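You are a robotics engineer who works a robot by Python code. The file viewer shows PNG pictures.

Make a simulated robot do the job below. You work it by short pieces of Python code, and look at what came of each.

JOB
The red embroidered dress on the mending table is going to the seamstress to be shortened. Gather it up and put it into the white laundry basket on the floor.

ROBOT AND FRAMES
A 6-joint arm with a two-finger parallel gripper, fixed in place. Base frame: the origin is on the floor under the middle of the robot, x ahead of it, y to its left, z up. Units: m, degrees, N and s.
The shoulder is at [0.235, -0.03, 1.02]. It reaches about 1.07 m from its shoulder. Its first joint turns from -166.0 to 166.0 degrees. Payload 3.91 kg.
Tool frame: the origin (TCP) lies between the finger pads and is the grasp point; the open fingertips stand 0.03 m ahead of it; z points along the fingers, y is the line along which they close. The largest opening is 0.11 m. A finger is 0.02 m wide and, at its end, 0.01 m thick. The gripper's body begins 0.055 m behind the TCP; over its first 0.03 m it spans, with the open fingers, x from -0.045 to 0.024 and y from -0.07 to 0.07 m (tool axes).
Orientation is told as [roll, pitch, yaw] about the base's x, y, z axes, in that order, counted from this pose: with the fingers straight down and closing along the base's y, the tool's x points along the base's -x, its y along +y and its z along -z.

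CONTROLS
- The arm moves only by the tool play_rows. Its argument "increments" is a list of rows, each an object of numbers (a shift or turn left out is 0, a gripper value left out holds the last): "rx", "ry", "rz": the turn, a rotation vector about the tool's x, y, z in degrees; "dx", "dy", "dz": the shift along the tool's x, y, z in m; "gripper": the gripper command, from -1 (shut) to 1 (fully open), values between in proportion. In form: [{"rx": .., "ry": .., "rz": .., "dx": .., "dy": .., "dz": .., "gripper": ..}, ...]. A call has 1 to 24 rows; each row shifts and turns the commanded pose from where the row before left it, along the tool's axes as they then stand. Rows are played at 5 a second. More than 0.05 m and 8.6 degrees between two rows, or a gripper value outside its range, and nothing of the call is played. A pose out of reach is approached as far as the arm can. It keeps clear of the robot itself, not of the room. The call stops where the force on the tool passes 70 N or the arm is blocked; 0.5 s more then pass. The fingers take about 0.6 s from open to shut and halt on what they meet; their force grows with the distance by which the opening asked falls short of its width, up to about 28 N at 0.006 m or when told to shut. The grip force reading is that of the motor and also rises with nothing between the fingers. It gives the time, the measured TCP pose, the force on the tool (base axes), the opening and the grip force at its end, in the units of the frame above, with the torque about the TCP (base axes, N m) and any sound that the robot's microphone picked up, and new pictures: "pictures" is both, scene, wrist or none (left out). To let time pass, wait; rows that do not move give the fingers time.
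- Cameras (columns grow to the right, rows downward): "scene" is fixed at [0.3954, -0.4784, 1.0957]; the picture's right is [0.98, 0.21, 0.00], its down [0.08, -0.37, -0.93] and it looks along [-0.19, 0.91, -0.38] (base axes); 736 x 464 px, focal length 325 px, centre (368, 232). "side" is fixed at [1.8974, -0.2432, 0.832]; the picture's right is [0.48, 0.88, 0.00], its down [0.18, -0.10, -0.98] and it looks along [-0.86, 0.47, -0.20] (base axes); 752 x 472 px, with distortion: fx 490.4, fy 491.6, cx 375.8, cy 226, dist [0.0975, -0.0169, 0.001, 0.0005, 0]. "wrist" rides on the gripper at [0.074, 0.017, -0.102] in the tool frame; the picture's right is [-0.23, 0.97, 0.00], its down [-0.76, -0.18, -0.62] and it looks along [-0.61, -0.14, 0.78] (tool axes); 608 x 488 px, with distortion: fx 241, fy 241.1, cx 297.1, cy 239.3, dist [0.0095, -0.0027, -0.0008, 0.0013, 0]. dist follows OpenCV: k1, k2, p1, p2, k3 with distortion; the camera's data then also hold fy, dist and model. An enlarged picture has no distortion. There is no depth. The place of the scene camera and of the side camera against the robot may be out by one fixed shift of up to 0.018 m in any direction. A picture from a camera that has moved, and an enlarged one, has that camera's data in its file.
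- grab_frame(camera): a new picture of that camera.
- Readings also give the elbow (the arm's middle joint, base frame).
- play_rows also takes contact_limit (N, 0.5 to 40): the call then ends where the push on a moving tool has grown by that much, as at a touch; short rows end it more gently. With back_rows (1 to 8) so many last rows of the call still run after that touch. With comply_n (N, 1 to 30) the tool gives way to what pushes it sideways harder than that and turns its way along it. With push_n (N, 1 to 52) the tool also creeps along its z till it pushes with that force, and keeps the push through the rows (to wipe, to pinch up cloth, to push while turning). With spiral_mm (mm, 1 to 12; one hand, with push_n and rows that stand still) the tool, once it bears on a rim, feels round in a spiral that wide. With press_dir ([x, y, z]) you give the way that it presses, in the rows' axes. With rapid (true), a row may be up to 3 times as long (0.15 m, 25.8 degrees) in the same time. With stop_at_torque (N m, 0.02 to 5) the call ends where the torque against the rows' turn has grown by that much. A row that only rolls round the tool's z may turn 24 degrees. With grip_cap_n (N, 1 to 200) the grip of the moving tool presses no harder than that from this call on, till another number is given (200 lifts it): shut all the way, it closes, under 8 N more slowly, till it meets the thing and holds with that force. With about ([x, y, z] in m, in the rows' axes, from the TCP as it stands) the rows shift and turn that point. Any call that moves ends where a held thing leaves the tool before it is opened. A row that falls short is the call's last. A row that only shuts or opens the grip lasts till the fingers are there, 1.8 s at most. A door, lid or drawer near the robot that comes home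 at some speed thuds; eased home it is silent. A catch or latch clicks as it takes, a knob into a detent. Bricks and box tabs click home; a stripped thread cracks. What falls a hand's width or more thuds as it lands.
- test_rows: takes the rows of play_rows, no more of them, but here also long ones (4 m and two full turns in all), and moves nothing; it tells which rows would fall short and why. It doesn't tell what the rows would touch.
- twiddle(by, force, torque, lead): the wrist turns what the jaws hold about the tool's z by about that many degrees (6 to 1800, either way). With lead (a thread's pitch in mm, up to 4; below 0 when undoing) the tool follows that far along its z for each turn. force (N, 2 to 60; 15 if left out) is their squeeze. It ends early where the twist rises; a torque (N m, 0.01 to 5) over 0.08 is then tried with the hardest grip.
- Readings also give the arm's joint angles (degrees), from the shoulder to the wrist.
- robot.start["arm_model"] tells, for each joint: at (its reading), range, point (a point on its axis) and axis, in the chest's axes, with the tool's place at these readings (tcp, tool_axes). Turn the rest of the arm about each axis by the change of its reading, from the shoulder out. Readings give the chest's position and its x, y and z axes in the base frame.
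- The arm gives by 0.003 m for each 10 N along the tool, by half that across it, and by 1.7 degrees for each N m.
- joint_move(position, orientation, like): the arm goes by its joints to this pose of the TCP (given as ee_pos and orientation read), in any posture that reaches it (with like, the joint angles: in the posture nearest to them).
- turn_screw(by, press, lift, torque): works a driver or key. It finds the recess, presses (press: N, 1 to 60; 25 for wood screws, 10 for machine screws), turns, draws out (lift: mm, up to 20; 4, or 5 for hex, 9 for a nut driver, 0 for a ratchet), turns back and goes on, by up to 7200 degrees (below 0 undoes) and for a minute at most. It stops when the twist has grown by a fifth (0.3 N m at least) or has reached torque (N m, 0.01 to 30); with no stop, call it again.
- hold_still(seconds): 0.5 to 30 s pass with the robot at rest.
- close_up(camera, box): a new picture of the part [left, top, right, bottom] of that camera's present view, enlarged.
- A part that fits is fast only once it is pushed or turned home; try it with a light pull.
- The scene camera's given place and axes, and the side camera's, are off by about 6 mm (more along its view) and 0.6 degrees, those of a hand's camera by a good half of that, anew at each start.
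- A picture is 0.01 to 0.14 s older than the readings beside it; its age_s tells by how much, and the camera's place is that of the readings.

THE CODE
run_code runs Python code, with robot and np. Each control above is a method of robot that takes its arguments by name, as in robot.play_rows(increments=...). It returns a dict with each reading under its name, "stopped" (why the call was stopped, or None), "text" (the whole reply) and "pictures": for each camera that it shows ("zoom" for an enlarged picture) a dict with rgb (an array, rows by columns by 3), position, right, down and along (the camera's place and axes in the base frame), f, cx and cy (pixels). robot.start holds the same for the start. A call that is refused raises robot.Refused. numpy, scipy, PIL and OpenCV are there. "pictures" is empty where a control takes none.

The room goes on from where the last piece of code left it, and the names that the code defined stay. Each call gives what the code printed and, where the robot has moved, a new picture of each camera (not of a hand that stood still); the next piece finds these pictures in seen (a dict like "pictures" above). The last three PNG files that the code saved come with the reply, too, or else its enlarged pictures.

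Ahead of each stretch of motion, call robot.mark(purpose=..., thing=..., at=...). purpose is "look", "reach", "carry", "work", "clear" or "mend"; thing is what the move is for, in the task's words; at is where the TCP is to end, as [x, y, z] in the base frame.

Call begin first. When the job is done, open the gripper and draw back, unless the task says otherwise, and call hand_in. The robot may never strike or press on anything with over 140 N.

Request:
begin()

```text
The code runs in /workdir/runs/start0.
time: 0.0
ee_pos: [0.3324, 0.2857, 1.0951]
orientation: [0.0, 0.1, 0.0]
contact_force: [0.2, 0.2, -0.1]
wrist_torque: [-0.01, -0.01, 0.02]
finger_gap: 0.1101
grip_force: 0.1
joint angles: [-73.1, -15.7, 0.0, 130.9, 0.0, 64.9, 73.0]
elbow: [0.214, -0.1031, 1.4438]
chest position: [0.235, 0.0011, 1.0199]
chest axes: [[1.0, 0.0, -0.0001], [0.0, 1.0, 0.0], [0.0001, 0.0, 1.0]]
at 0 s; pictures: scene, wrist, side
```

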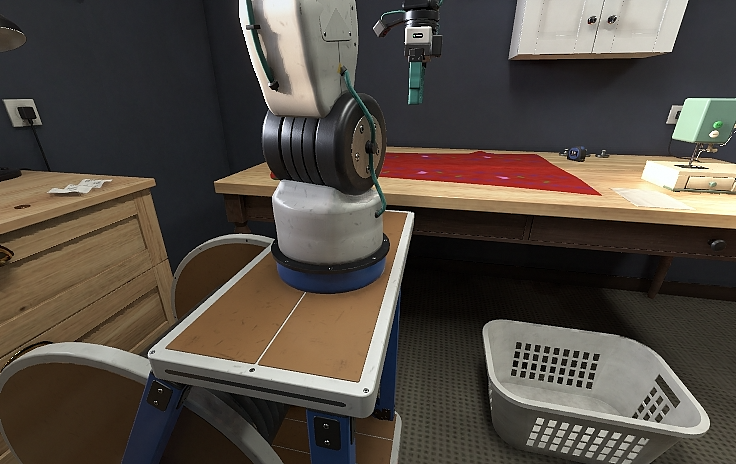

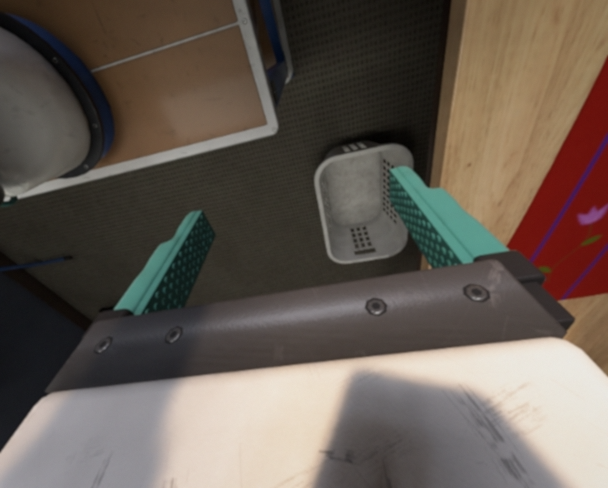

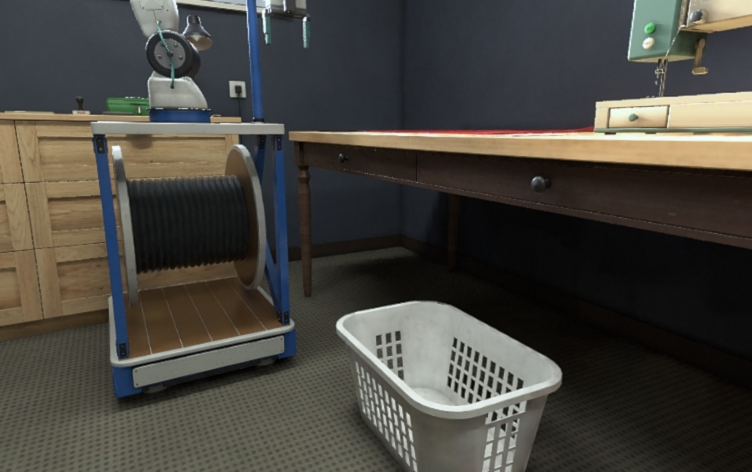

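```python
import pprint
s=robot.start
print([k for k in s.keys()])
pprint.pprint(s['arm_model'])
for k,p in s['pictures'].items():
    print(k,{a:b for a,b in p.items() if a!='rgb'})
from PIL import Image
z=robot.close_up(camera='scene',box=[360,120,660,240])
Image.fromarray(z['pictures']['zoom']['rgb']).save('a.png')
z2=robot.close_up(camera='scene',box=[180,120,420,240])
Image.fromarray(z2['pictures']['zoom']['rgb']).save('b.png')
z3=robot.close_up(camera='side',box=[250,70,650,190])
Image.fromarray(z3['pictures']['zoom']['rgb']).save('c.png')
print({a:b for a,b in z['pictures']['zoom'].items() if a!='rgb'})
```

```text
['stopped', 'text', 'time', 'ee_pos', 'orientation', 'contact_force', 'wrist_torque', 'finger_gap', 'grip_force', 'joint angles', 'elbow', 'chest position', 'chest axes', 'pictures', 'arm_model']
{'at': [-73.05, -15.75, 0.0, 130.9, 0.0, 64.85, 73.05],
 'axis': [[0.0001, 0.0, -1.0],
          [-0.9566, 0.2915, -0.0001],
          [0.0, 0.0, 0.0],
          [-0.9566, 0.2915, -0.0001],
          [0.2639, 0.8659, -0.4249],
          [-0.9566, 0.2915, -0.0001],
          [0.0001, 0.0, -1.0]],
 'point': [[-0.0001, -0.03, -0.1499],
           [-0.0001, -0.03, 0.0001],
           [-0.0103, -0.0635, 0.1242],
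           [-0.0225, -0.1035, 0.4252],
           [0.0189, 0.0324, 0.4042],
           [0.0961, 0.2856, 0.2799],
           [0.0961, 0.2856, 0.2099]],
 'range': [[-164.0, 164.0],
           [-84.0, 118.0],
           [0.0, 0.0],
           [2.0, 147.0],
           [-164.0, 164.0],
           [-115.0, 115.0],
           [-172.0, 172.0]],
 'slides': [False, False, False, False, False, False, False],
 'tcp': [0.0961, 0.2856, 0.0749],
 'tool_axes': [[-1.0, -0.0001, -0.0001],
               [-0.0001, 1.0, 0.0],
               [0.0001, 0.0, -1.0]]}
scene {'position': array([ 0.3954, -0.4784,  1.0957]), 'right': array([0.978 , 0.2086, 0.    ]), 'down': array([ 0.0789, -0.3699, -0.9257]), 'along': array([-0.1931,  0.9054, -0.3782]), 'f': 324.6, 'cx': 368.0, 'cy': 232.0, 'age_s': 0.047}
wrist {'position': array([0.2582, 0.3023, 1.1969]), 'right': array([0.227 , 0.9739, 0.0013]), 'down': array([ 0.7604, -0.1781,  0.6245]), 'along': array([ 0.6084, -0.1409, -0.781 ]), 'f': 241.0, 'cx': 297.1, 'cy': 239.3, 'fy': 241.1, 'dist': array([ 0.0095, -0.0027, -0.0008,  0.0013,  0.    ]), 'model': 'radial', 'age_s': 0.024}
side {'position': array([ 1.8974, -0.2432,  0.832 ]), 'right': array([0.4774, 0.8787, 0.    ]), 'down': array([ 0.1801, -0.0978, -0.9788]), 'along': array([-0.86  ,  0.4673, -0.2049]), 'f': 490.4, 'cx': 375.8, 'cy': 226.0, 'fy': 491.6, 'dist': array([ 0.0975, -0.0169,  0.001 ,  0.0005,  0.    ]), 'model': 'radial', 'age_s': 0.049}
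{'position': array([ 0.3954, -0.4784,  1.0957]), 'right': array([0.978 , 0.2086, 0.    ]), 'down': array([ 0.0789, -0.3699, -0.9257]), 'along': array([-0.1931,  0.9054, -0.3782]), 'f': 796.4, 'cx': 19.6, 'cy': 359.6, 'age_s': 0.047}
at 0 s; pictures: a.png, b.png, c.png
```

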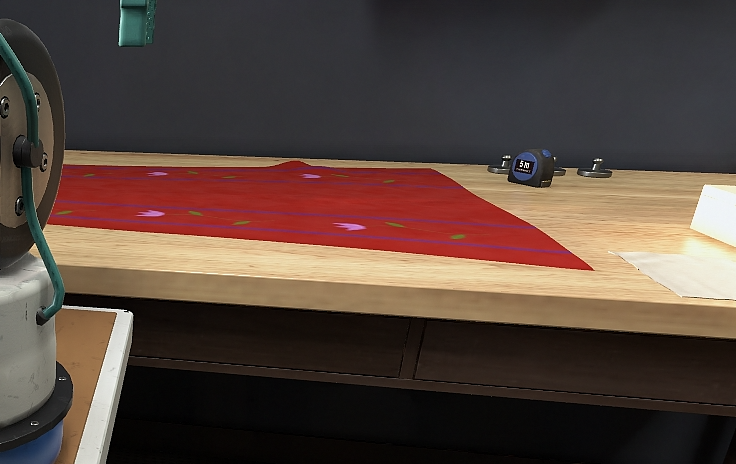

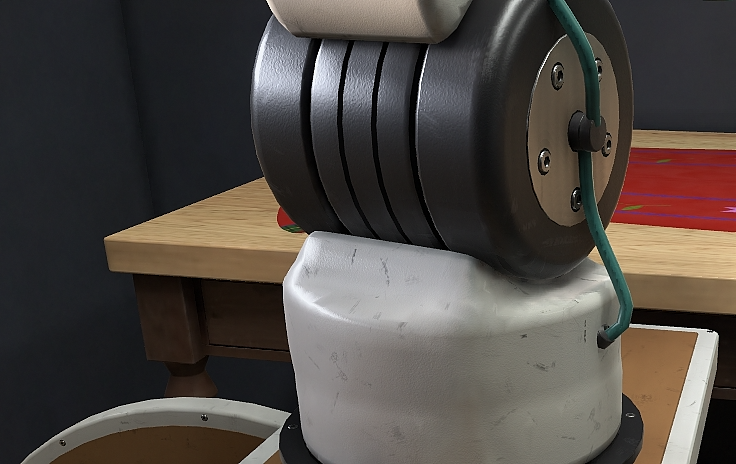

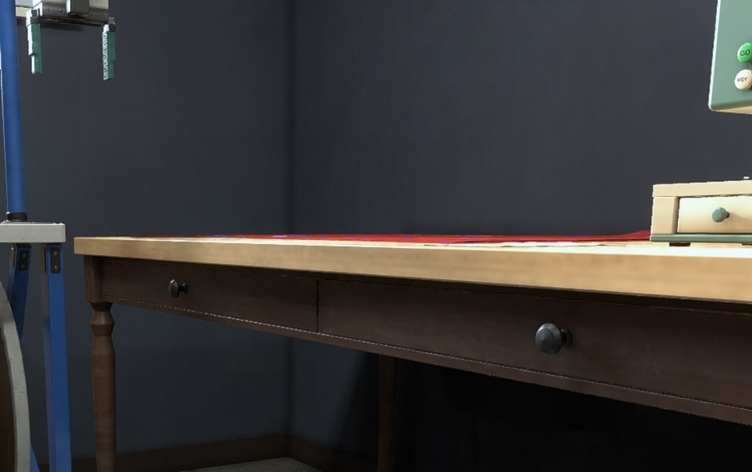

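```python
import cv2
def ray(p,u,v):
    K=np.array([[p['f'],0,p['cx']],[0,p.get('fy',p['f']),p['cy']],[0,0,1.]])
    d=p.get('dist',None)
    if d is None: d=np.zeros(5)
    x,y=cv2.undistortPoints(np.array([[[u,v]]],float),K,np.array(d,float))[0,0]
    r=x*np.array(p['right'])+y*np.array(p['down'])+np.array(p['along'])
    return np.array(p['position'],float),r/np.linalg.norm(r)
def onz(p,u,v,z):
    o,r=ray(p,u,v); return o+r*(z-o[2])/r[2]
def tri(*rs):
    A=np.zeros((3,3));b=np.zeros(3)
    for o,r in rs:
        M=np.eye(3)-np.outer(r,r);A+=M;b+=M@o
    x=np.linalg.solve(A,b)
    return x,[np.linalg.norm(np.cross(x-o,r)) for o,r in rs]
def proj(p,X):
    X=np.atleast_2d(X)-np.array(p['position'])
    R=np.array([p['right'],p['down'],p['along']])
    Y=X@R.T
    K=np.array([[p['f'],0,p['cx']],[0,p.get('fy',p['f']),p['cy']],[0,0,1.]])
    d=p.get('dist',None)
    if d is None: d=np.zeros(5)
    return cv2.projectPoints(Y,np.zeros(3),np.zeros(3),K,np.array(d,float))[0][:,0]
np.set_printoptions(precision=4,suppress=True)
P=s['pictures'];sc,wr,sd=P['scene'],P['wrist'],P['side']
za,zb,zc=[q['pictures']['zoom'] for q in (z,z2,z3)]
print('table corner',tri(ray(zb,105,237),ray(zc,75,238)))
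for zt in (0.79,0.80,0.81):
    print(zt)
    for n,(p,u,v) in dict(nr=(za,593,269),fr=(za,432,169),bump=(za,297,163),nl=(zb,280,228),nl2=(zb,278,212),mid=(za,55,226),farl=(za,62,166),tedge=(za,400,291),tedge2=(za,730,306),tape=(za,530,186),paper=(za,610,252),wr1=(wr,607,58),wr2=(wr,510,248),wre=(wr,466,0),wre2=(wr,442,180)).items():
        print(' ',n,onz(p,u,v,zt))
zs=robot.close_up(camera='scene',box=[460,290,736,464])['pictures']['zoom']
zd=robot.close_up(camera='side',box=[310,280,610,468])['pictures']['zoom']
zw=robot.close_up(camera='wrist',box=[280,120,460,280])['pictures']['zoom']
for n,q in zip('abc',(zs,zd,zw)): Image.fromarray(q['rgb']).save(n+'.png')
```

```text
table corner (array([-0.3998,  0.5424,  0.8027]), [np.float64(0.015449772605100729), np.float64(0.015449772605100538)])
0.79
  nr [0.9578 0.7512 0.79  ]
  fr [0.97  1.672 0.79 ]
  bump [0.657  1.7056 0.79  ]
  nl [-0.2769  0.7435  0.79  ]
  nl2 [-0.3289  0.8376  0.79  ]
  mid [0.172  0.8611 0.79  ]
  farl [0.0756 1.5303 0.79  ]
  tedge [0.6691 0.5836 0.79  ]
  tedge2 [1.0476 0.6019 0.79  ]
  tape [1.1171 1.4619 0.79  ]
  paper [1.0249 0.8621 0.79  ]
  wr1 [0.3672 0.7037 0.79  ]
  wr2 [0.7069 0.6813 0.79  ]
  wre [0.264  0.5088 0.79  ]
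  wre2 [0.5017 0.5136 0.79  ]
0.8
  nr [0.9394 0.711  0.8   ]
  fr [0.9512 1.6016 0.8   ]
  bump [0.6484 1.6342 0.8   ]
  nl [-0.2549  0.7036  0.8   ]
  nl2 [-0.3052  0.7945  0.8   ]
  mid [0.1794 0.8173 0.8   ]
  farl [0.0861 1.4646 0.8   ]
  tedge [0.6602 0.5489 0.8   ]
  tedge2 [1.0263 0.5666 0.8   ]
  tape [1.0935 1.3984 0.8   ]
  paper [1.0043 0.8183 0.8   ]
  wr1 [0.3645 0.6938 0.8   ]
  wr2 [0.6958 0.672  0.8   ]
  wre [0.2639 0.5038 0.8   ]
  wre2 [0.4957 0.5084 0.8   ]
0.81
  nr [0.921  0.6708 0.81  ]
  fr [0.9324 1.5313 0.81  ]
  bump [0.6399 1.5627 0.81  ]
  nl [-0.2329  0.6636  0.81  ]
  nl2 [-0.2815  0.7515  0.81  ]
  mid [0.1867 0.7735 0.81  ]
  farl [0.0966 1.3989 0.81  ]
  tedge [0.6512 0.5142 0.81  ]
  tedge2 [1.005  0.5313 0.81  ]
  tape [1.0699 1.335  0.81  ]
  paper [0.9837 0.7744 0.81  ]
  wr1 [0.3618 0.684  0.81  ]
  wr2 [0.6848 0.6627 0.81  ]
  wre [0.2637 0.4987 0.81  ]
  wre2 [0.4898 0.5032 0.81  ]
at 0 s; pictures: a.png, b.png, c.png
```

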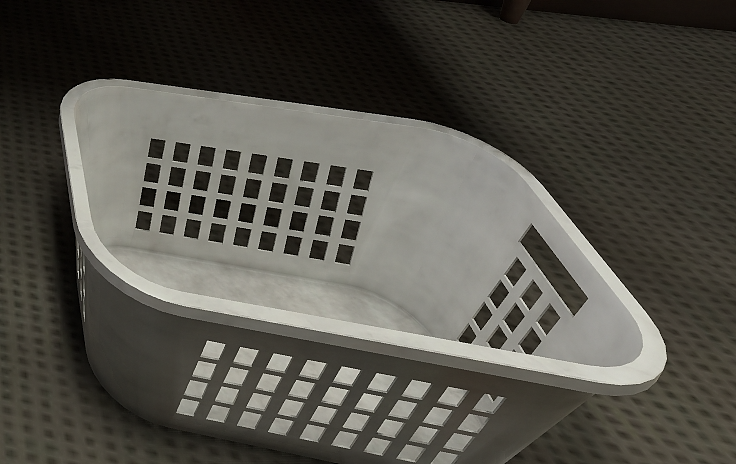

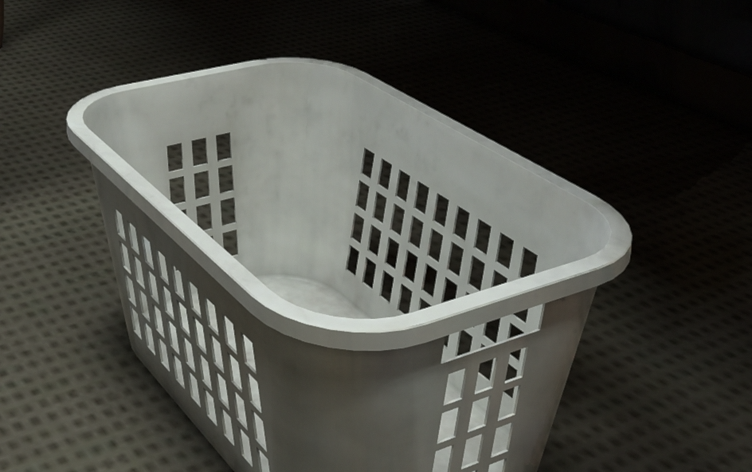

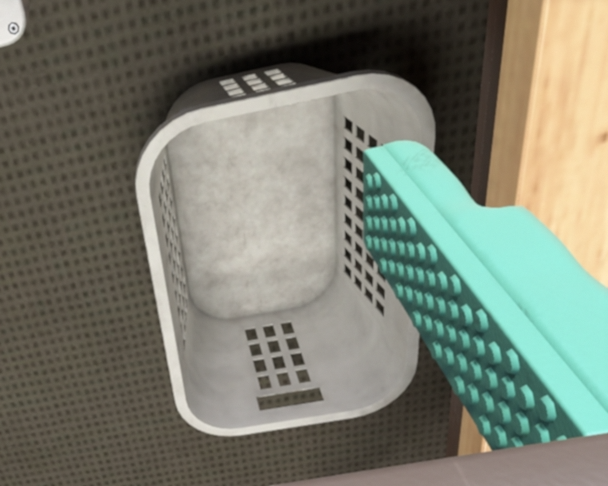

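```python
print(tri(ray(zs,151,139),ray(zd,365,148),ray(zw,345,116)))
print(tri(ray(zs,373,171),ray(zd,537,254)))
print(tri(ray(zs,136,229),ray(zd,346,269)))
print(tri(ray(zs,531,224),ray(zw,323,400)))
rs=[(60,110),(72,90),(105,79),(250,97),(430,121),(500,155),(540,183),(620,285),(660,335),(666,360),(650,381),(615,384),(400,343),(175,305),(110,272),(78,225)]
rd=[(67,120),(80,98),(110,86),(260,58),(300,57),(350,67),(480,135),(600,198),(631,235),(615,262),(560,282),(400,328),(350,333),(290,322),(255,300),(150,205),(75,135)]
rw=[(135,180),(145,145),(180,115),(270,93),(360,73),(410,85),(434,120),(418,360),(400,398),(360,416),(230,436),(195,430),(175,400),(155,290)]
for zr in (0.26,0.28,0.30,0.32):
    print(zr)
    for p,pts in ((zs,rs),(zd,rd),(zw,rw)):
        Q=np.array([onz(p,u,v,zr)[:2] for u,v in pts],np.float32)
        print('  ',cv2.minAreaRect(Q))
def topview(p,z,x0,x1,y0,y1,res=0.002):
    xs=np.arange(x0,x1,res);ys=np.arange(y1,y0,-res)
    X,Y=np.meshgrid(xs,ys)
    W=np.c_[X.ravel(),Y.ravel(),np.full(X.size,z)]
    uv=proj(p,W).astype(np.float32)
    uv[((W-p['position'])@p['along'])<0.02]=-1
    im=cv2.remap(p['rgb'],uv[:,0].reshape(X.shape),uv[:,1].reshape(X.shape),cv2.INTER_LINEAR).copy()
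    for x in np.arange(np.ceil(x0*5)/5,x1,0.2):
        c=int((x-x0)/res);cv2.line(im,(c,0),(c,im.shape[0]),(0,255,255),1);cv2.putText(im,'%.1f'%x,(c+2,12),0,0.4,(255,255,255))
    for y in np.arange(np.ceil(y0*5)/5,y1,0.2):
        r=int((y1-y)/res);cv2.line(im,(0,r),(im.shape[1],r),(0,255,255),1);cv2.putText(im,'%.1f'%y,(2,r-2),0,0.4,(255,255,255))
    return im
zf=robot.close_up(camera='scene',box=[200,100,736,260])['pictures']['zoom']
Image.fromarray(topview(zf,0.81,-0.5,1.5,0.3,1.9)).save('a.png')
z4=robot.close_up(camera='scene',box=[375,135,500,205])['pictures']['zoom']
z5=robot.close_up(camera='scene',box=[490,135,620,205])['pictures']['zoom']
Image.fromarray(z4['rgb']).save('b.png');Image.fromarray(z5['rgb']).save('c.png')
```

```text
(array([0.7434, 0.6218, 0.1869]), [np.float64(0.032422897137618215), np.float64(0.03209882476088936), np.float64(0.057626460289057976)])
(array([1.0551, 0.646 , 0.1941]), [np.float64(0.007166612925908968), np.float64(0.007166612925909102)])
(array([0.7603, 0.6318, 0.0345]), [np.float64(0.007801193137196568), np.float64(0.007801193137196846)])
(array([1.1596, 0.5118, 0.2623]), [np.float64(0.00023198873444632635), np.float64(0.00023198873444647909)])
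0.26
   ((0.9148300290107727, 0.5013677477836609), (0.408120721578598, 0.5972321629524231), 89.22112274169922)
   ((0.897735595703125, 0.47992682456970215), (0.3990476727485657, 0.5906072854995728), 89.46519470214844)
   ((0.9147466421127319, 0.46875232458114624), (0.39899808168411255, 0.5955687165260315), 89.2159423828125)
0.28
   ((0.9023990631103516, 0.47791987657546997), (0.3983534872531891, 0.582939088344574), 89.22112274169922)
   ((0.9326890707015991, 0.454642653465271), (0.38509491086006165, 0.5699564814567566), 89.46519470214844)
   ((0.9007312655448914, 0.46519917249679565), (0.39048075675964355, 0.582855224609375), 89.2159423828125)
0.3
   ((0.8899680972099304, 0.45447206497192383), (0.3885863721370697, 0.568646252155304), 89.22112274169922)
   ((0.9676421880722046, 0.42935848236083984), (0.3711422383785248, 0.5493059158325195), 89.46519470214844)
   ((0.8867160081863403, 0.46164581179618835), (0.381963312625885, 0.570141613483429), 89.21597290039062)
0.32
   ((0.877536952495575, 0.4310241937637329), (0.37881922721862793, 0.5543531775474548), 89.22112274169922)
   ((1.0025954246520996, 0.40407437086105347), (0.3571895956993103, 0.5286552906036377), 89.46519470214844)
   ((0.8727008104324341, 0.4580925703048706), (0.3734458386898041, 0.5574278831481934), 89.2159652709961)
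at 0 s; pictures: a.png, b.png, c.png
```

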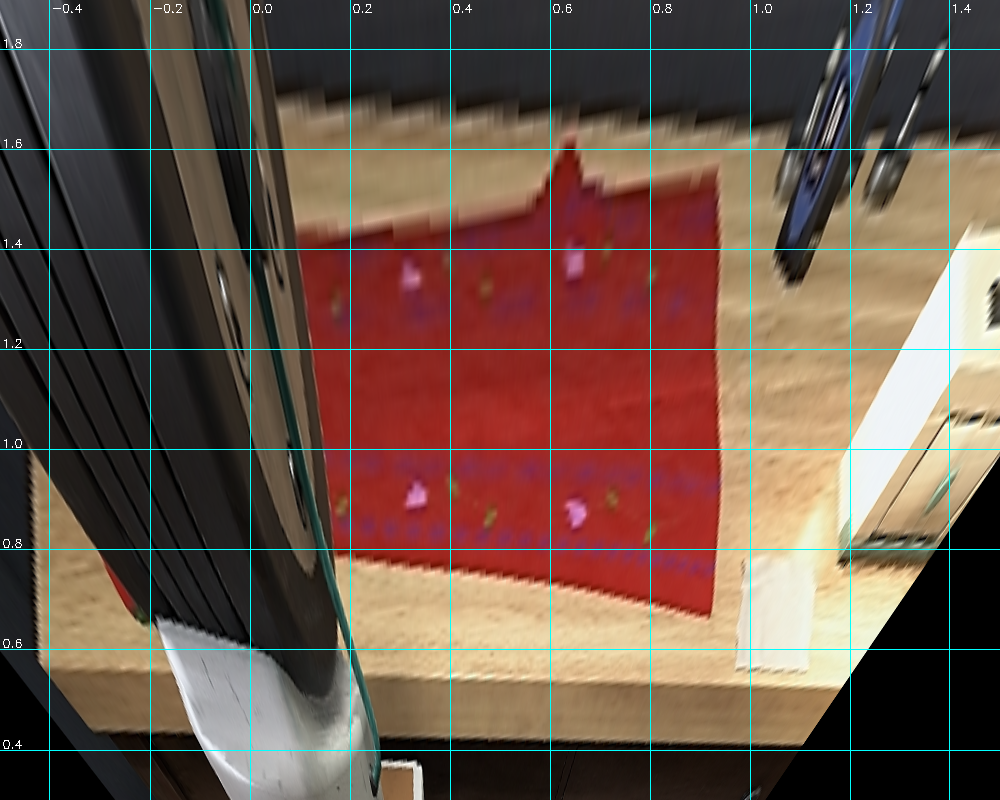

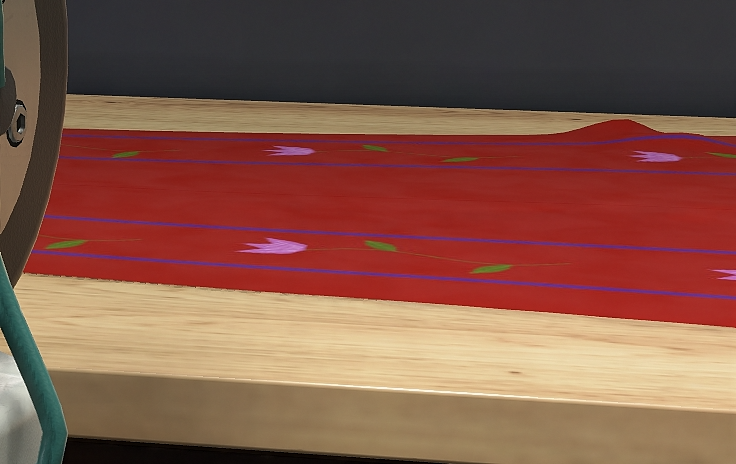

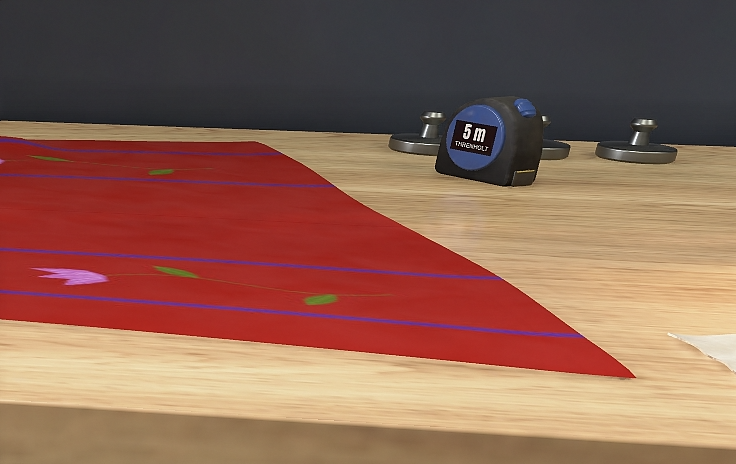

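```python
from scipy.spatial.transform import Rotation as Rot, Slerp
R0=np.diag([-1.,1,-1])
def Rof(o): return Rot.from_euler('xyz',o,degrees=True).as_matrix()@R0
def Ryt(yaw,tilt): # tilt: fingers lean outward along heading yaw
    return Rot.from_euler('z',yaw,degrees=True).as_matrix()@Rot.from_euler('y',-tilt,degrees=True).as_matrix()@R0
def rows_from(p,R,poses):
    rows=[]
    for q in poses:
        p2,R2=np.array(q[0],float),q[1]
        d=R.T@(p2-p); r=Rot.from_matrix(R.T@R2).as_rotvec(degrees=True)
        row=dict(dx=float(d[0]),dy=float(d[1]),dz=float(d[2]),rx=float(r[0]),ry=float(r[1]),rz=float(r[2]))
        if len(q)>2 and q[2] is not None: row['gripper']=float(q[2])
        rows.append(row);p,R=p2,R2
    return rows
cur=s
def pose(): return np.array(cur['ee_pos'],float),Rof(cur['orientation'])
print(Ryt(83,15))
p,R=pose()
for y,t in ((0.80,0),(0.83,0),(0.85,15),(0.87,15),(0.89,20),(0.91,25),(0.93,30)):
    print(y,t,robot.test_rows(increments=rows_from(p,R,[((0.34,0.7,1.0),Ryt(83,t)),((0.35,y,0.9),Ryt(83,t)),((0.35,y,0.83),Ryt(83,t))]))['text'])
za1=robot.close_up(camera='side',box=[280,95,440,165])['pictures']['zoom']
za2=robot.close_up(camera='side',box=[440,95,610,165])['pictures']['zoom']
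zw2=robot.close_up(camera='wrist',box=[420,40,608,310])['pictures']['zoom']
for n,q in zip('abc',(za1,za2,zw2)): Image.fromarray(q['rgb']).save(n+'.png')
```

```text
[[-0.1177 -0.9925  0.0315]
 [-0.9587  0.1219  0.2569]
 [-0.2588  0.     -0.9659]]
0.8 0 every row is in reach
0.83 0 would fall short: row 2, 3 (row 2: the arm is stretched; short by 0.009 m and 0.0 degrees; no clear posture reaches the last pose from here; it does with the tool turned by [24.0, 18.0, 0.0] degrees about the base axes)
0.85 15 every row is in reach
0.87 15 every row is in reach
0.89 20 every row is in reach
0.91 25 every row is in reach
0.93 30 every row is in reach
at 0 s; pictures: scene, wrist, side, a.png, b.png, c.png
```

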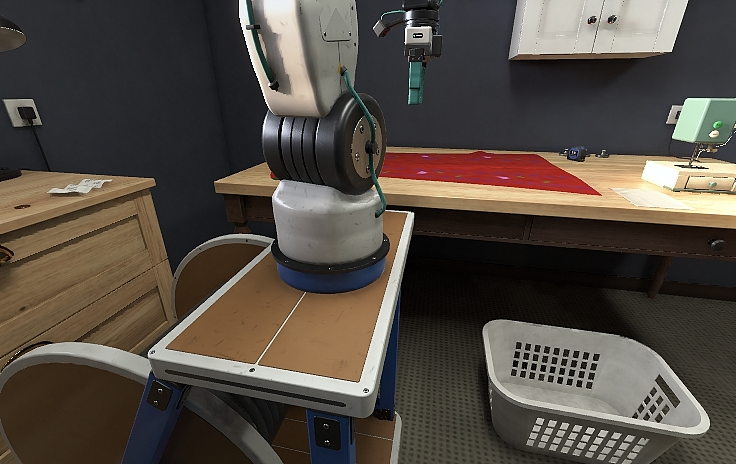

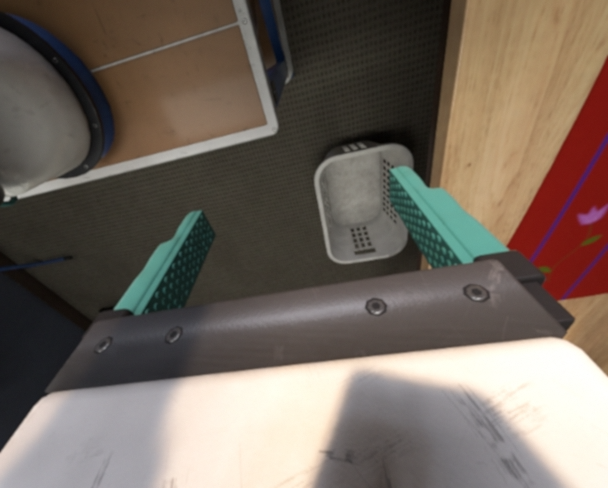

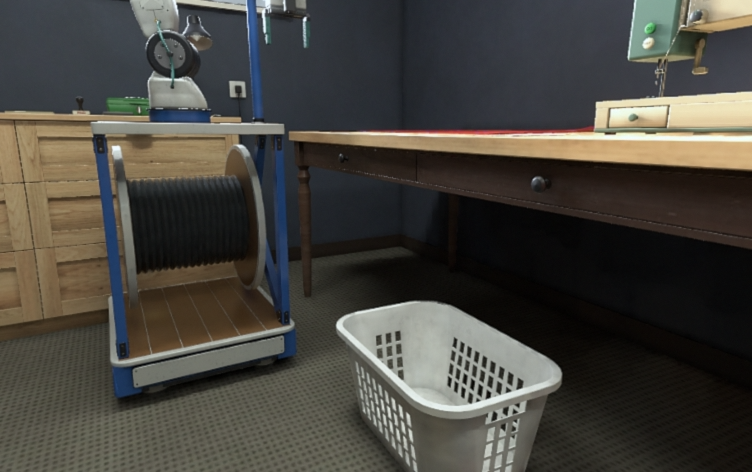

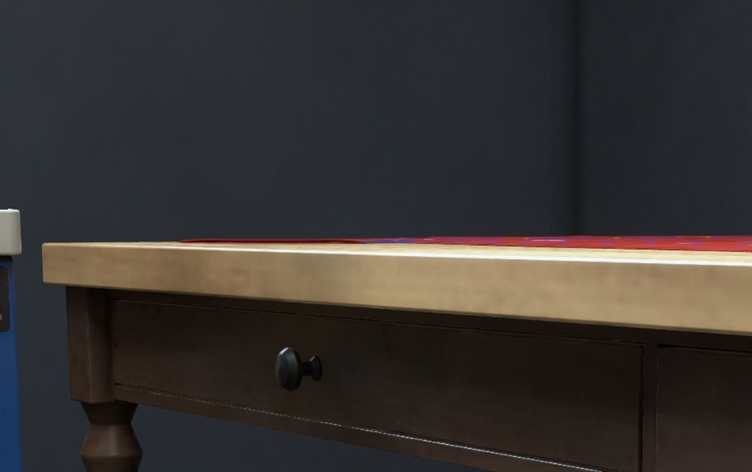

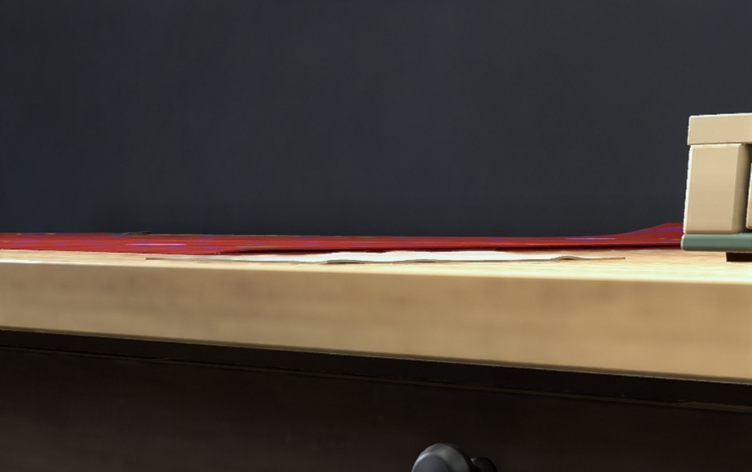

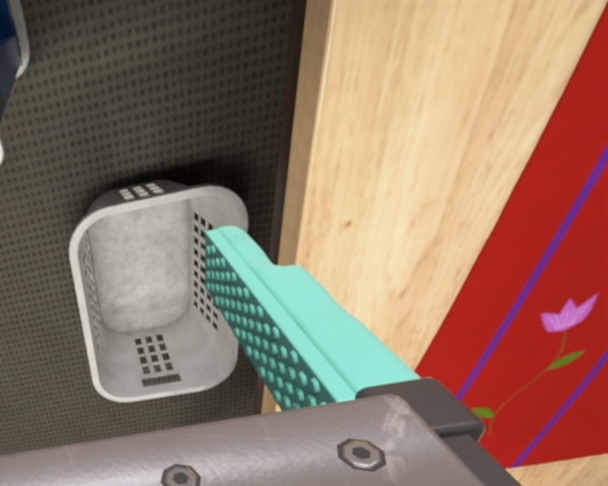

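```python
print('flower',tri(ray(zw2,567,315),ray(z5,72,276)))
print('leaf',tri(ray(zw2,565,360),ray(z5,176,272)))
print('leaf2',tri(ray(zw2,482,412),ray(z5,321,299)))
print('knot',tri(ray(zw2,347,224),ray(z4,515,373)))
print('line end',tri(ray(zw2,515,466),ray(z5,500,278)))
print('cart corner',tri(ray(wr,277,132),ray(sc,413,212)),tri(ray(wr,277,132),ray(sd,284,124)))
for uv in ((372,400),(148,352),(413,212)): print(onz(sc,*uv,0.83))
o,r=ray(sd,257,100)
for x in (0.2,0.1,0.05,0): 
    X=o+r*(x-o[0])/r[0];print(X,proj(sc,X))
print(proj(sc,[[0.3324,0.2257,1.0651],[0.3324,0.3457,1.0651]]),proj(sd,[[0.3324,0.2257,1.0651],[0.3324,0.3457,1.0651]]))
q=robot.close_up(camera='side',box=[80,0,340,165])['pictures']['zoom']
Image.fromarray(q['rgb']).save('a.png')
q2=robot.close_up(camera='scene',box=[340,0,520,114])['pictures']['zoom']
Image.fromarray(q2['rgb']).save('b.png')
print(proj(q,[[0.3324,0.2257,1.0651],[0.3324,0.3457,1.0651]]),proj(q2,[[0.3324,0.2257,1.0651],[0.3324,0.3457,1.0651]]))
```

```text
flower (array([0.6275, 0.7767, 0.8238]), [np.float64(0.00793874907216728), np.float64(0.00793874907216746)])
leaf (array([0.6971, 0.8073, 0.8224]), [np.float64(0.008198490146075751), np.float64(0.008198490146075727)])
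leaf2 (array([0.7704, 0.7511, 0.8209]), [np.float64(0.008211660386712923), np.float64(0.008211660386712918)])
knot (array([0.4727, 0.5374, 0.821 ]), [np.float64(0.006395255437892759), np.float64(0.00639525543789263)])
line end (array([0.9019, 0.8392, 0.8203]), [np.float64(0.008256181697248722), np.float64(0.008256181697248701)])
cart corner (array([0.3444, 0.2555, 0.8486]), [np.float64(0.0032307365667294838), np.float64(0.0032307365667295007)]) (array([0.3482, 0.2588, 0.8275]), [np.float64(0.0068131484660725735), np.float64(0.006813148466072654)])
[ 0.3519 -0.2563  0.83  ]
[ 0.0905 -0.2471  0.83  ]
[0.3438 0.3134 0.83  ]
[0.2    0.2252 0.9042] [[348.7375 189.2545]]
[0.1    0.2528 0.9085] [[311.9514 182.5093]]
[0.05   0.2666 0.9106] [[295.0101 179.4028]]
[0.     0.2803 0.9127] [[278.9374 176.4557]]
[[409.855  115.6114]
 [414.5024 113.3215]] [[265.7646  43.0436]
 [303.2845  46.3239]]
[[528.9231 121.2527]
 [635.6586 129.2318]] [[285.9729 470.5344]
 [304.8903 461.2133]]
at 0 s; pictures: a.png, b.png
```

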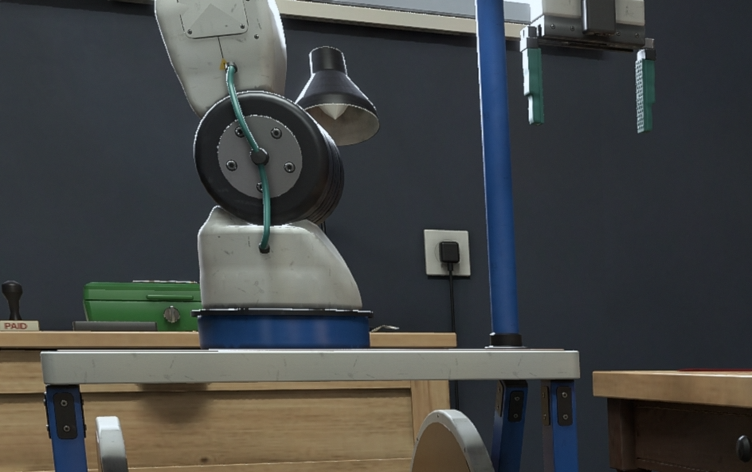

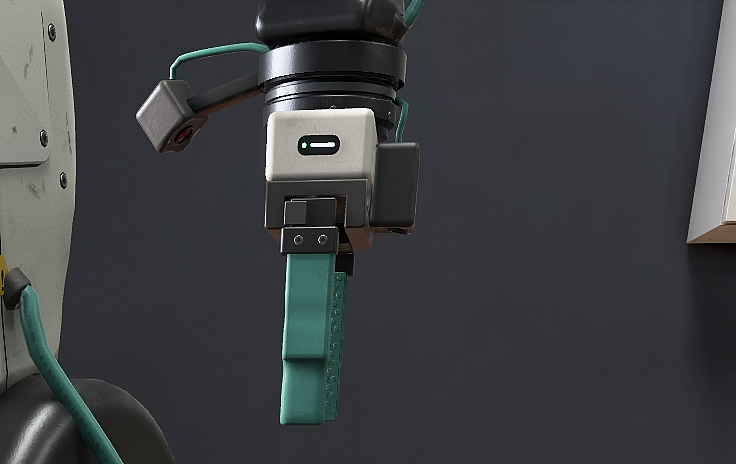

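```python
from math import comb
def bez(C,n=400):
    C=np.array(C,float);k=len(C)-1;t=np.linspace(0,1,n)[:,None]
    return sum(comb(k,i)*t**i*(1-t)**(k-i)*C[i] for i in range(k+1))
def prof(n,a=0.25,b=0.25):
    t=(np.arange(n)+0.5)/n
    v=np.ones(n)
    if a>0: v=np.minimum(v,np.sin(np.clip(t/a,0,1)*np.pi/2))
    if b>0: v=np.minimum(v,np.sin(np.clip((1-t)/b,0,1)*np.pi/2))
    return np.cumsum(v)/v.sum()
def path(pts,Ra,Rb,n,a=0.25,b=0.25,rend=1.0):
    L=np.r_[0,np.cumsum(np.linalg.norm(np.diff(pts,axis=0),axis=1))]
    u=prof(n,a,b);sl=Slerp([0,1],Rot.from_matrix([Ra,Rb]))
    return [(np.array([np.interp(x*L[-1],L,pts[:,i]) for i in range(3)]),sl(min(1,x/rend)).as_matrix()) for x in u]
Rg=Ryt(83,12)
G=np.array([0.35,0.84,0.833])
H=G-0.04*Rg[:,2]
p,R=pose()
ps=path(bez([p,(0.336,0.55,1.09),H-0.16*Rg[:,2],H]),R,Rg,18,rend=0.92)
rows=rows_from(p,R,ps)
print(max(np.linalg.norm([r['dx'],r['dy'],r['dz']]) for r in rows),max(np.linalg.norm([r['rx'],r['ry'],r['rz']]) for r in rows))
t=robot.test_rows(increments=rows)['text'];print(t)
if 'every row' in t:
    robot.mark(purpose='reach',thing='red embroidered dress',at=G.tolist())
    cur=robot.play_rows(increments=rows);print(cur['text'])
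```

```text
0.042553845280691206 6.165741028035419
every row is in reach
time: 4.1
ee_pos: [0.3489, 0.8328, 0.8724]
orientation: [-0.2, -12.0, 83.1]
contact_force: [-0.1, -0.1, 0.4]
wrist_torque: [0.0, 0.01, 0.01]
finger_gap: 0.1101
grip_force: 0.0
joint angles: [-82.5, 64.3, 0.0, 43.9, -0.2, 59.8, -0.5]
elbow: [0.2885, 0.3694, 1.1698]
joints allow a turn about the tool's z of: [170.0, -170.0]
chest position: [0.235, 0.0013, 1.0199]
chest axes: [[1.0, 0.0, -0.0001], [0.0, 1.0, -0.0002], [0.0001, 0.0002, 1.0]]
at 4 s; pictures: scene, wrist, side
```

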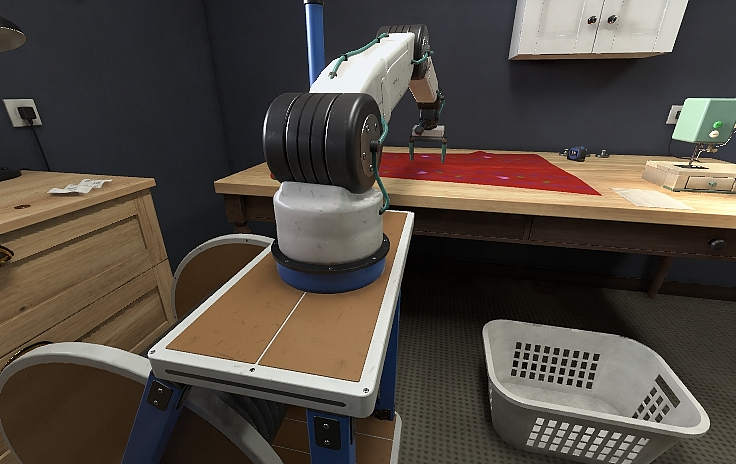

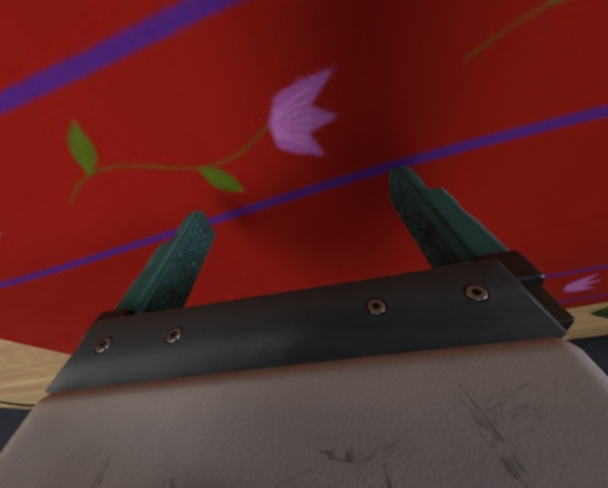

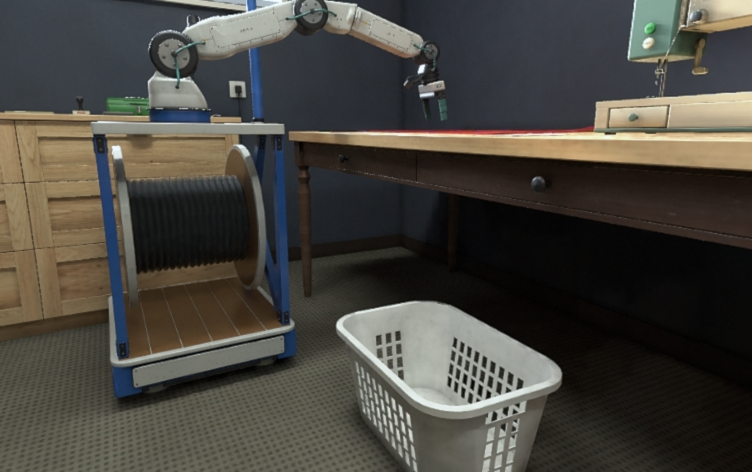

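```python
def zoom(cam,box,name):
    q=robot.close_up(camera=cam,box=box)['pictures']['zoom'];Image.fromarray(q['rgb']).save(name+'.png');return q
qa=zoom('side',[380,70,500,145],'a')
qb=zoom('wrist',[0,280,150,440],'b')
qc=zoom('wrist',[500,250,608,370],'c')
w=seen['wrist']
for uv in ((600,313),(0,340),(70,352),(0,402),(30,405),(582,285),(300,115)): print(uv,onz(w,*uv,0.80))
```

```text
(600, 313) [-0.0604  1.335   0.8   ]
(0, 340) [0.9527 0.9782 0.8   ]
(70, 352) [0.9245 1.0777 0.8   ]
(0, 402) [1.7226 1.3815 0.8   ]
(30, 405) [1.7373 1.4878 0.8   ]
(582, 285) [0.0323 1.1799 0.8   ]
(300, 115) [0.3356 0.8068 0.8   ]
at 4 s; pictures: a.png, b.png, c.png
```

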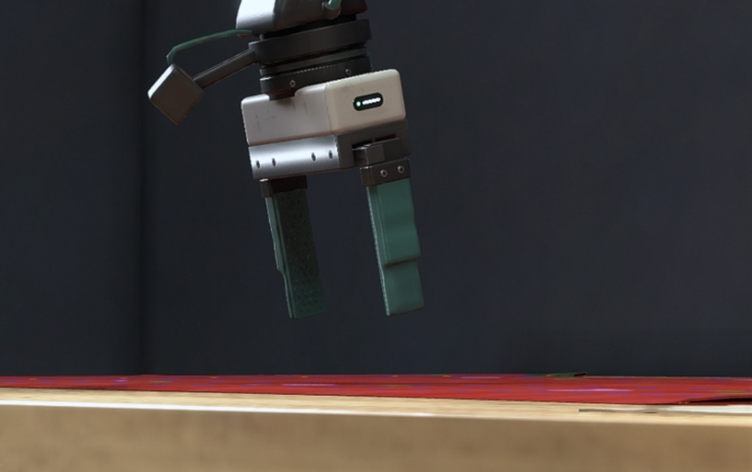

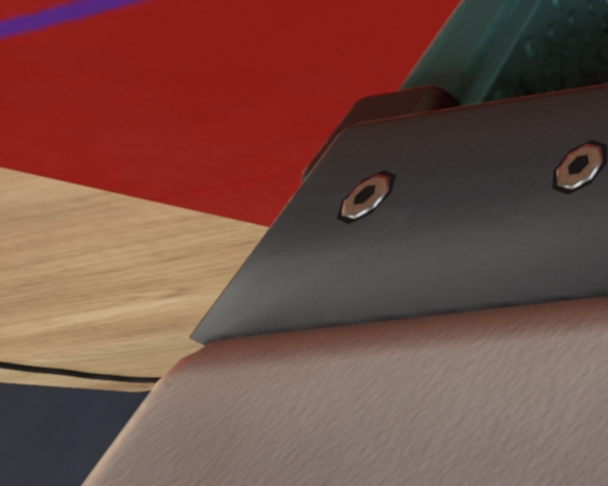

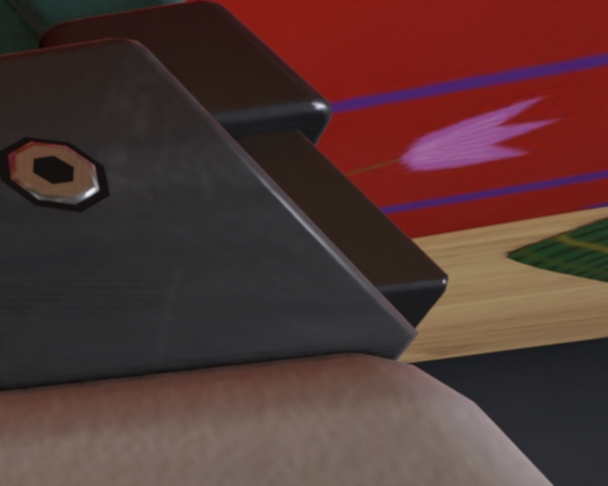

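```python
qd=zoom('scene',[250,160,310,198],'a')
qe=zoom('side',[305,110,385,160],'b')
qf=zoom('side',[440,110,510,154],'c')
print(tri(ray(qc,508,257),ray(qa,587,375)),tri(ray(qc,508,257),ray(qa,540,375)))
for uv in ((508,257),(607,212),(607,280),(415,236),(607,207),(410,360),(607,335)): print(uv,onz(qc,*uv,0.795))
for uv in ((180,241),(365,242)):
    o,r=ray(za1,*uv)
    print([ (o+r*(x-o[0])/r[0]) for x in (-0.3,-0.2,-0.1,0)])
for uv in ((527,375),(587,375)):
    o,r=ray(qa,*uv)
    print([ (o+r*(x-o[0])/r[0]) for x in (-0.3,-0.2,-0.1,0)])
```

```text
(array([-0.0688,  1.3752,  0.7918]), [np.float64(0.004354868510686223), np.float64(0.004354868510686191)]) (array([-0.0315,  1.3053,  0.801 ]), [np.float64(0.005541655917516945), np.float64(0.005541655917516959)])
(508, 257) [-0.0544  1.3476  0.795 ]
(607, 212) [-0.0691  1.302   0.795 ]
(607, 280) [-0.1232  1.4119  0.795 ]
(415, 236) [0.0024 1.295  0.795 ]
(607, 207) [-0.0657  1.2951  0.795 ]
(410, 360) [-0.0875  1.5305  0.795 ]
(607, 335) [-0.1815  1.5305  0.795 ]
[array([-0.3   ,  0.6436,  0.7926]), array([-0.2   ,  0.6033,  0.7944]), array([-0.1   ,  0.5629,  0.7962]), array([0.    , 0.5226, 0.798 ])]
[array([-0.3   ,  0.85  ,  0.7899]), array([-0.2   ,  0.8002,  0.7918]), array([-0.1   ,  0.7505,  0.7938]), array([0.    , 0.7007, 0.7957])]
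[array([-0.3   ,  1.5021,  0.7915]), array([-0.2   ,  1.4227,  0.7934]), array([-0.1   ,  1.3433,  0.7952]), array([0.    , 1.2638, 0.797 ])]
[array([-0.3  ,  1.569,  0.791]), array([-0.2   ,  1.4865,  0.7929]), array([-0.1   ,  1.404 ,  0.7948]), array([0.    , 1.3215, 0.7966])]
at 4 s; pictures: a.png, b.png, c.png
```

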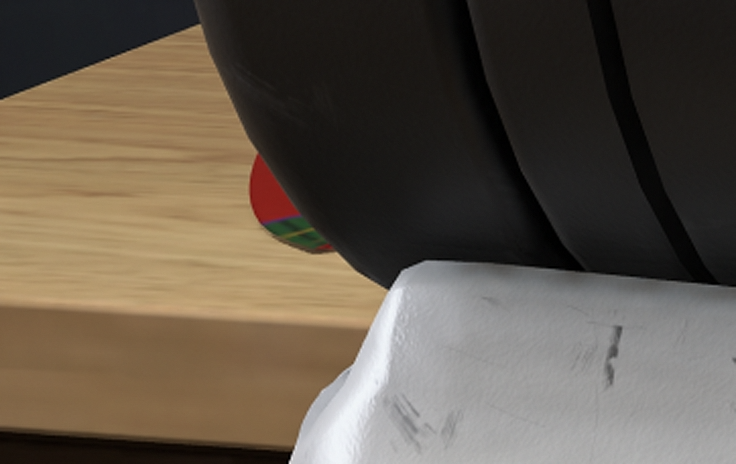

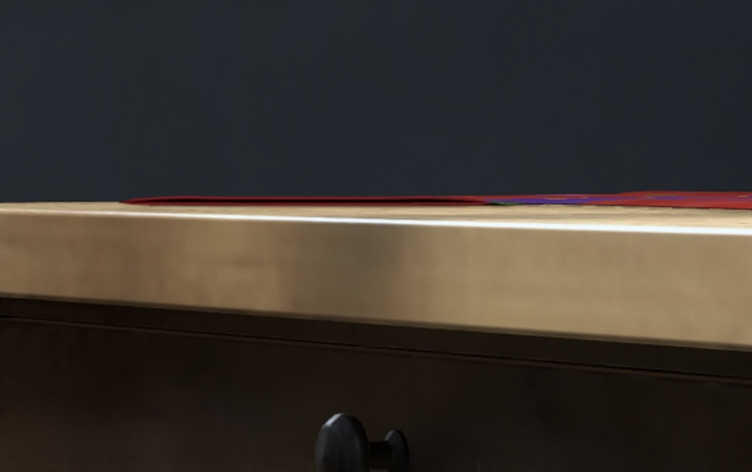

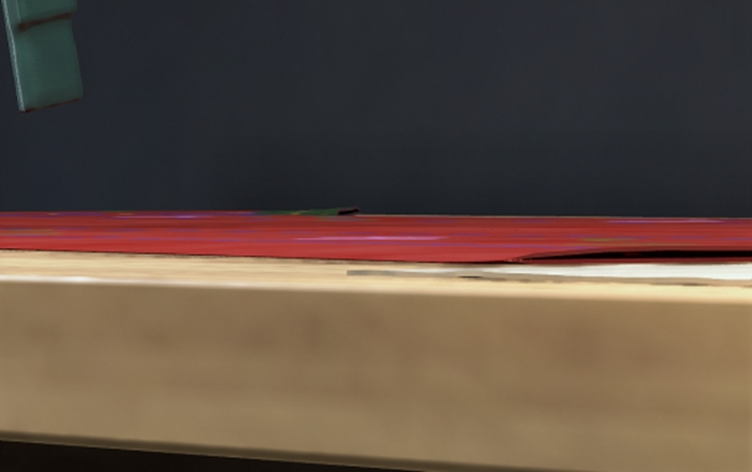

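```python
cur=robot.play_rows(increments=[dict(dz=0.005)]*13,contact_limit=3);print(cur['text'])
```

```text
time: 6.6
ee_pos: [0.3498, 0.8407, 0.8337]
orientation: [-0.2, -12.0, 83.0]
contact_force: [0.5, 0.5, 1.1]
wrist_torque: [0.06, 0.0, 0.01]
finger_gap: 0.1101
grip_force: 0.1
joint angles: [-82.5, 68.9, 0.0, 40.3, -0.1, 58.9, -0.4]
elbow: [0.2895, 0.38, 1.1363]
joints allow a turn about the tool's z of: [170.0, -170.0]
chest position: [0.235, 0.0013, 1.0199]
chest axes: [[1.0, 0.0, -0.0001], [0.0, 1.0, -0.0001], [0.0001, 0.0001, 1.0]]
stopped in row 10: the force on the tool changed by as much as was asked; the commanded pose now lies on the row's line, as far along as the tool got
at 7 s; pictures: scene, wrist, side
```

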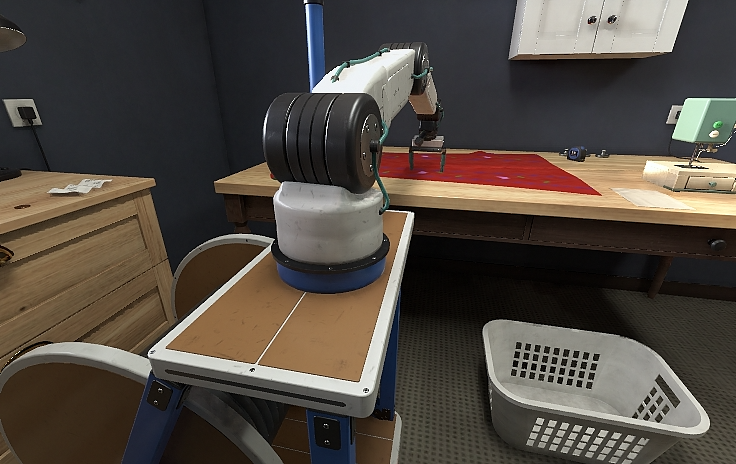

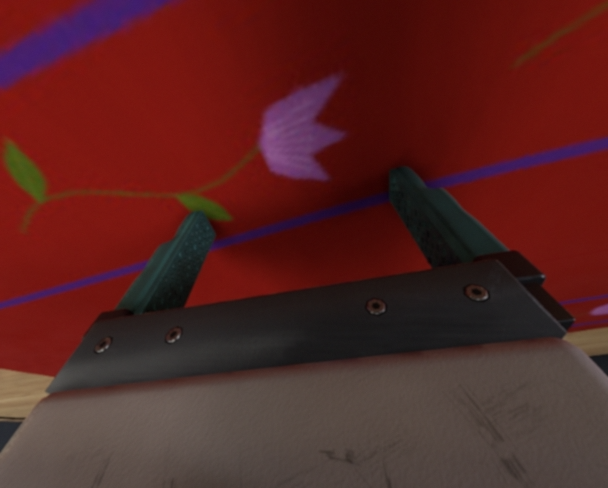

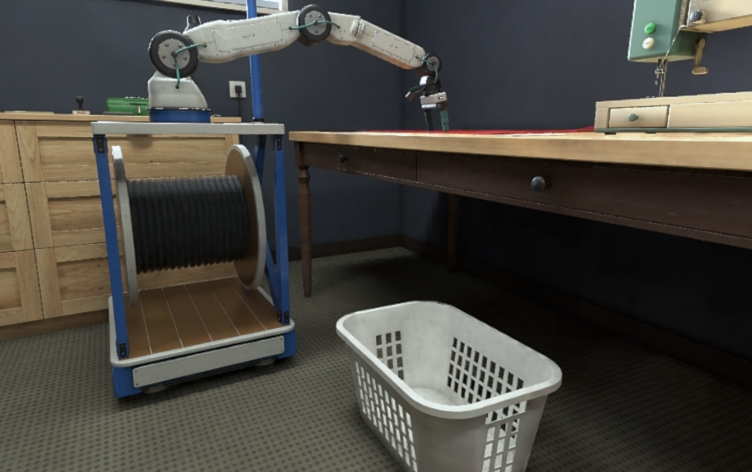

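```python
cur=robot.play_rows(increments=[dict(dz=0)]*3+[dict(gripper=-1)]+[dict(dz=0)],push_n=7);print(cur['text'])
qa=zoom('side',[380,70,500,145],'a')
qb=zoom('scene',[380,120,480,190],'b')
```

```text
time: 12.6
ee_pos: [0.3497, 0.8414, 0.8328]
orientation: [-0.3, -11.9, 83.2]
contact_force: [0.3, -1.2, 7.0]
mean force: [0.04, -0.47, 6.94]
wrist_torque: [-0.06, 0.02, 0.01]
finger_gap: 0.0032
grip_force: 4.5
joint angles: [-82.5, 69.2, 0.0, 39.7, -0.2, 59.2, -0.6]
elbow: [0.2886, 0.3814, 1.1319]
joints allow a turn about the tool's z of: [170.0, -170.0]
chest position: [0.2349, 0.0011, 1.0199]
chest axes: [[1.0, 0.0, 0.0], [0.0, 1.0, 0.0001], [0.0, -0.0001, 1.0]]
at 13 s; pictures: scene, wrist, side, a.png, b.png
```

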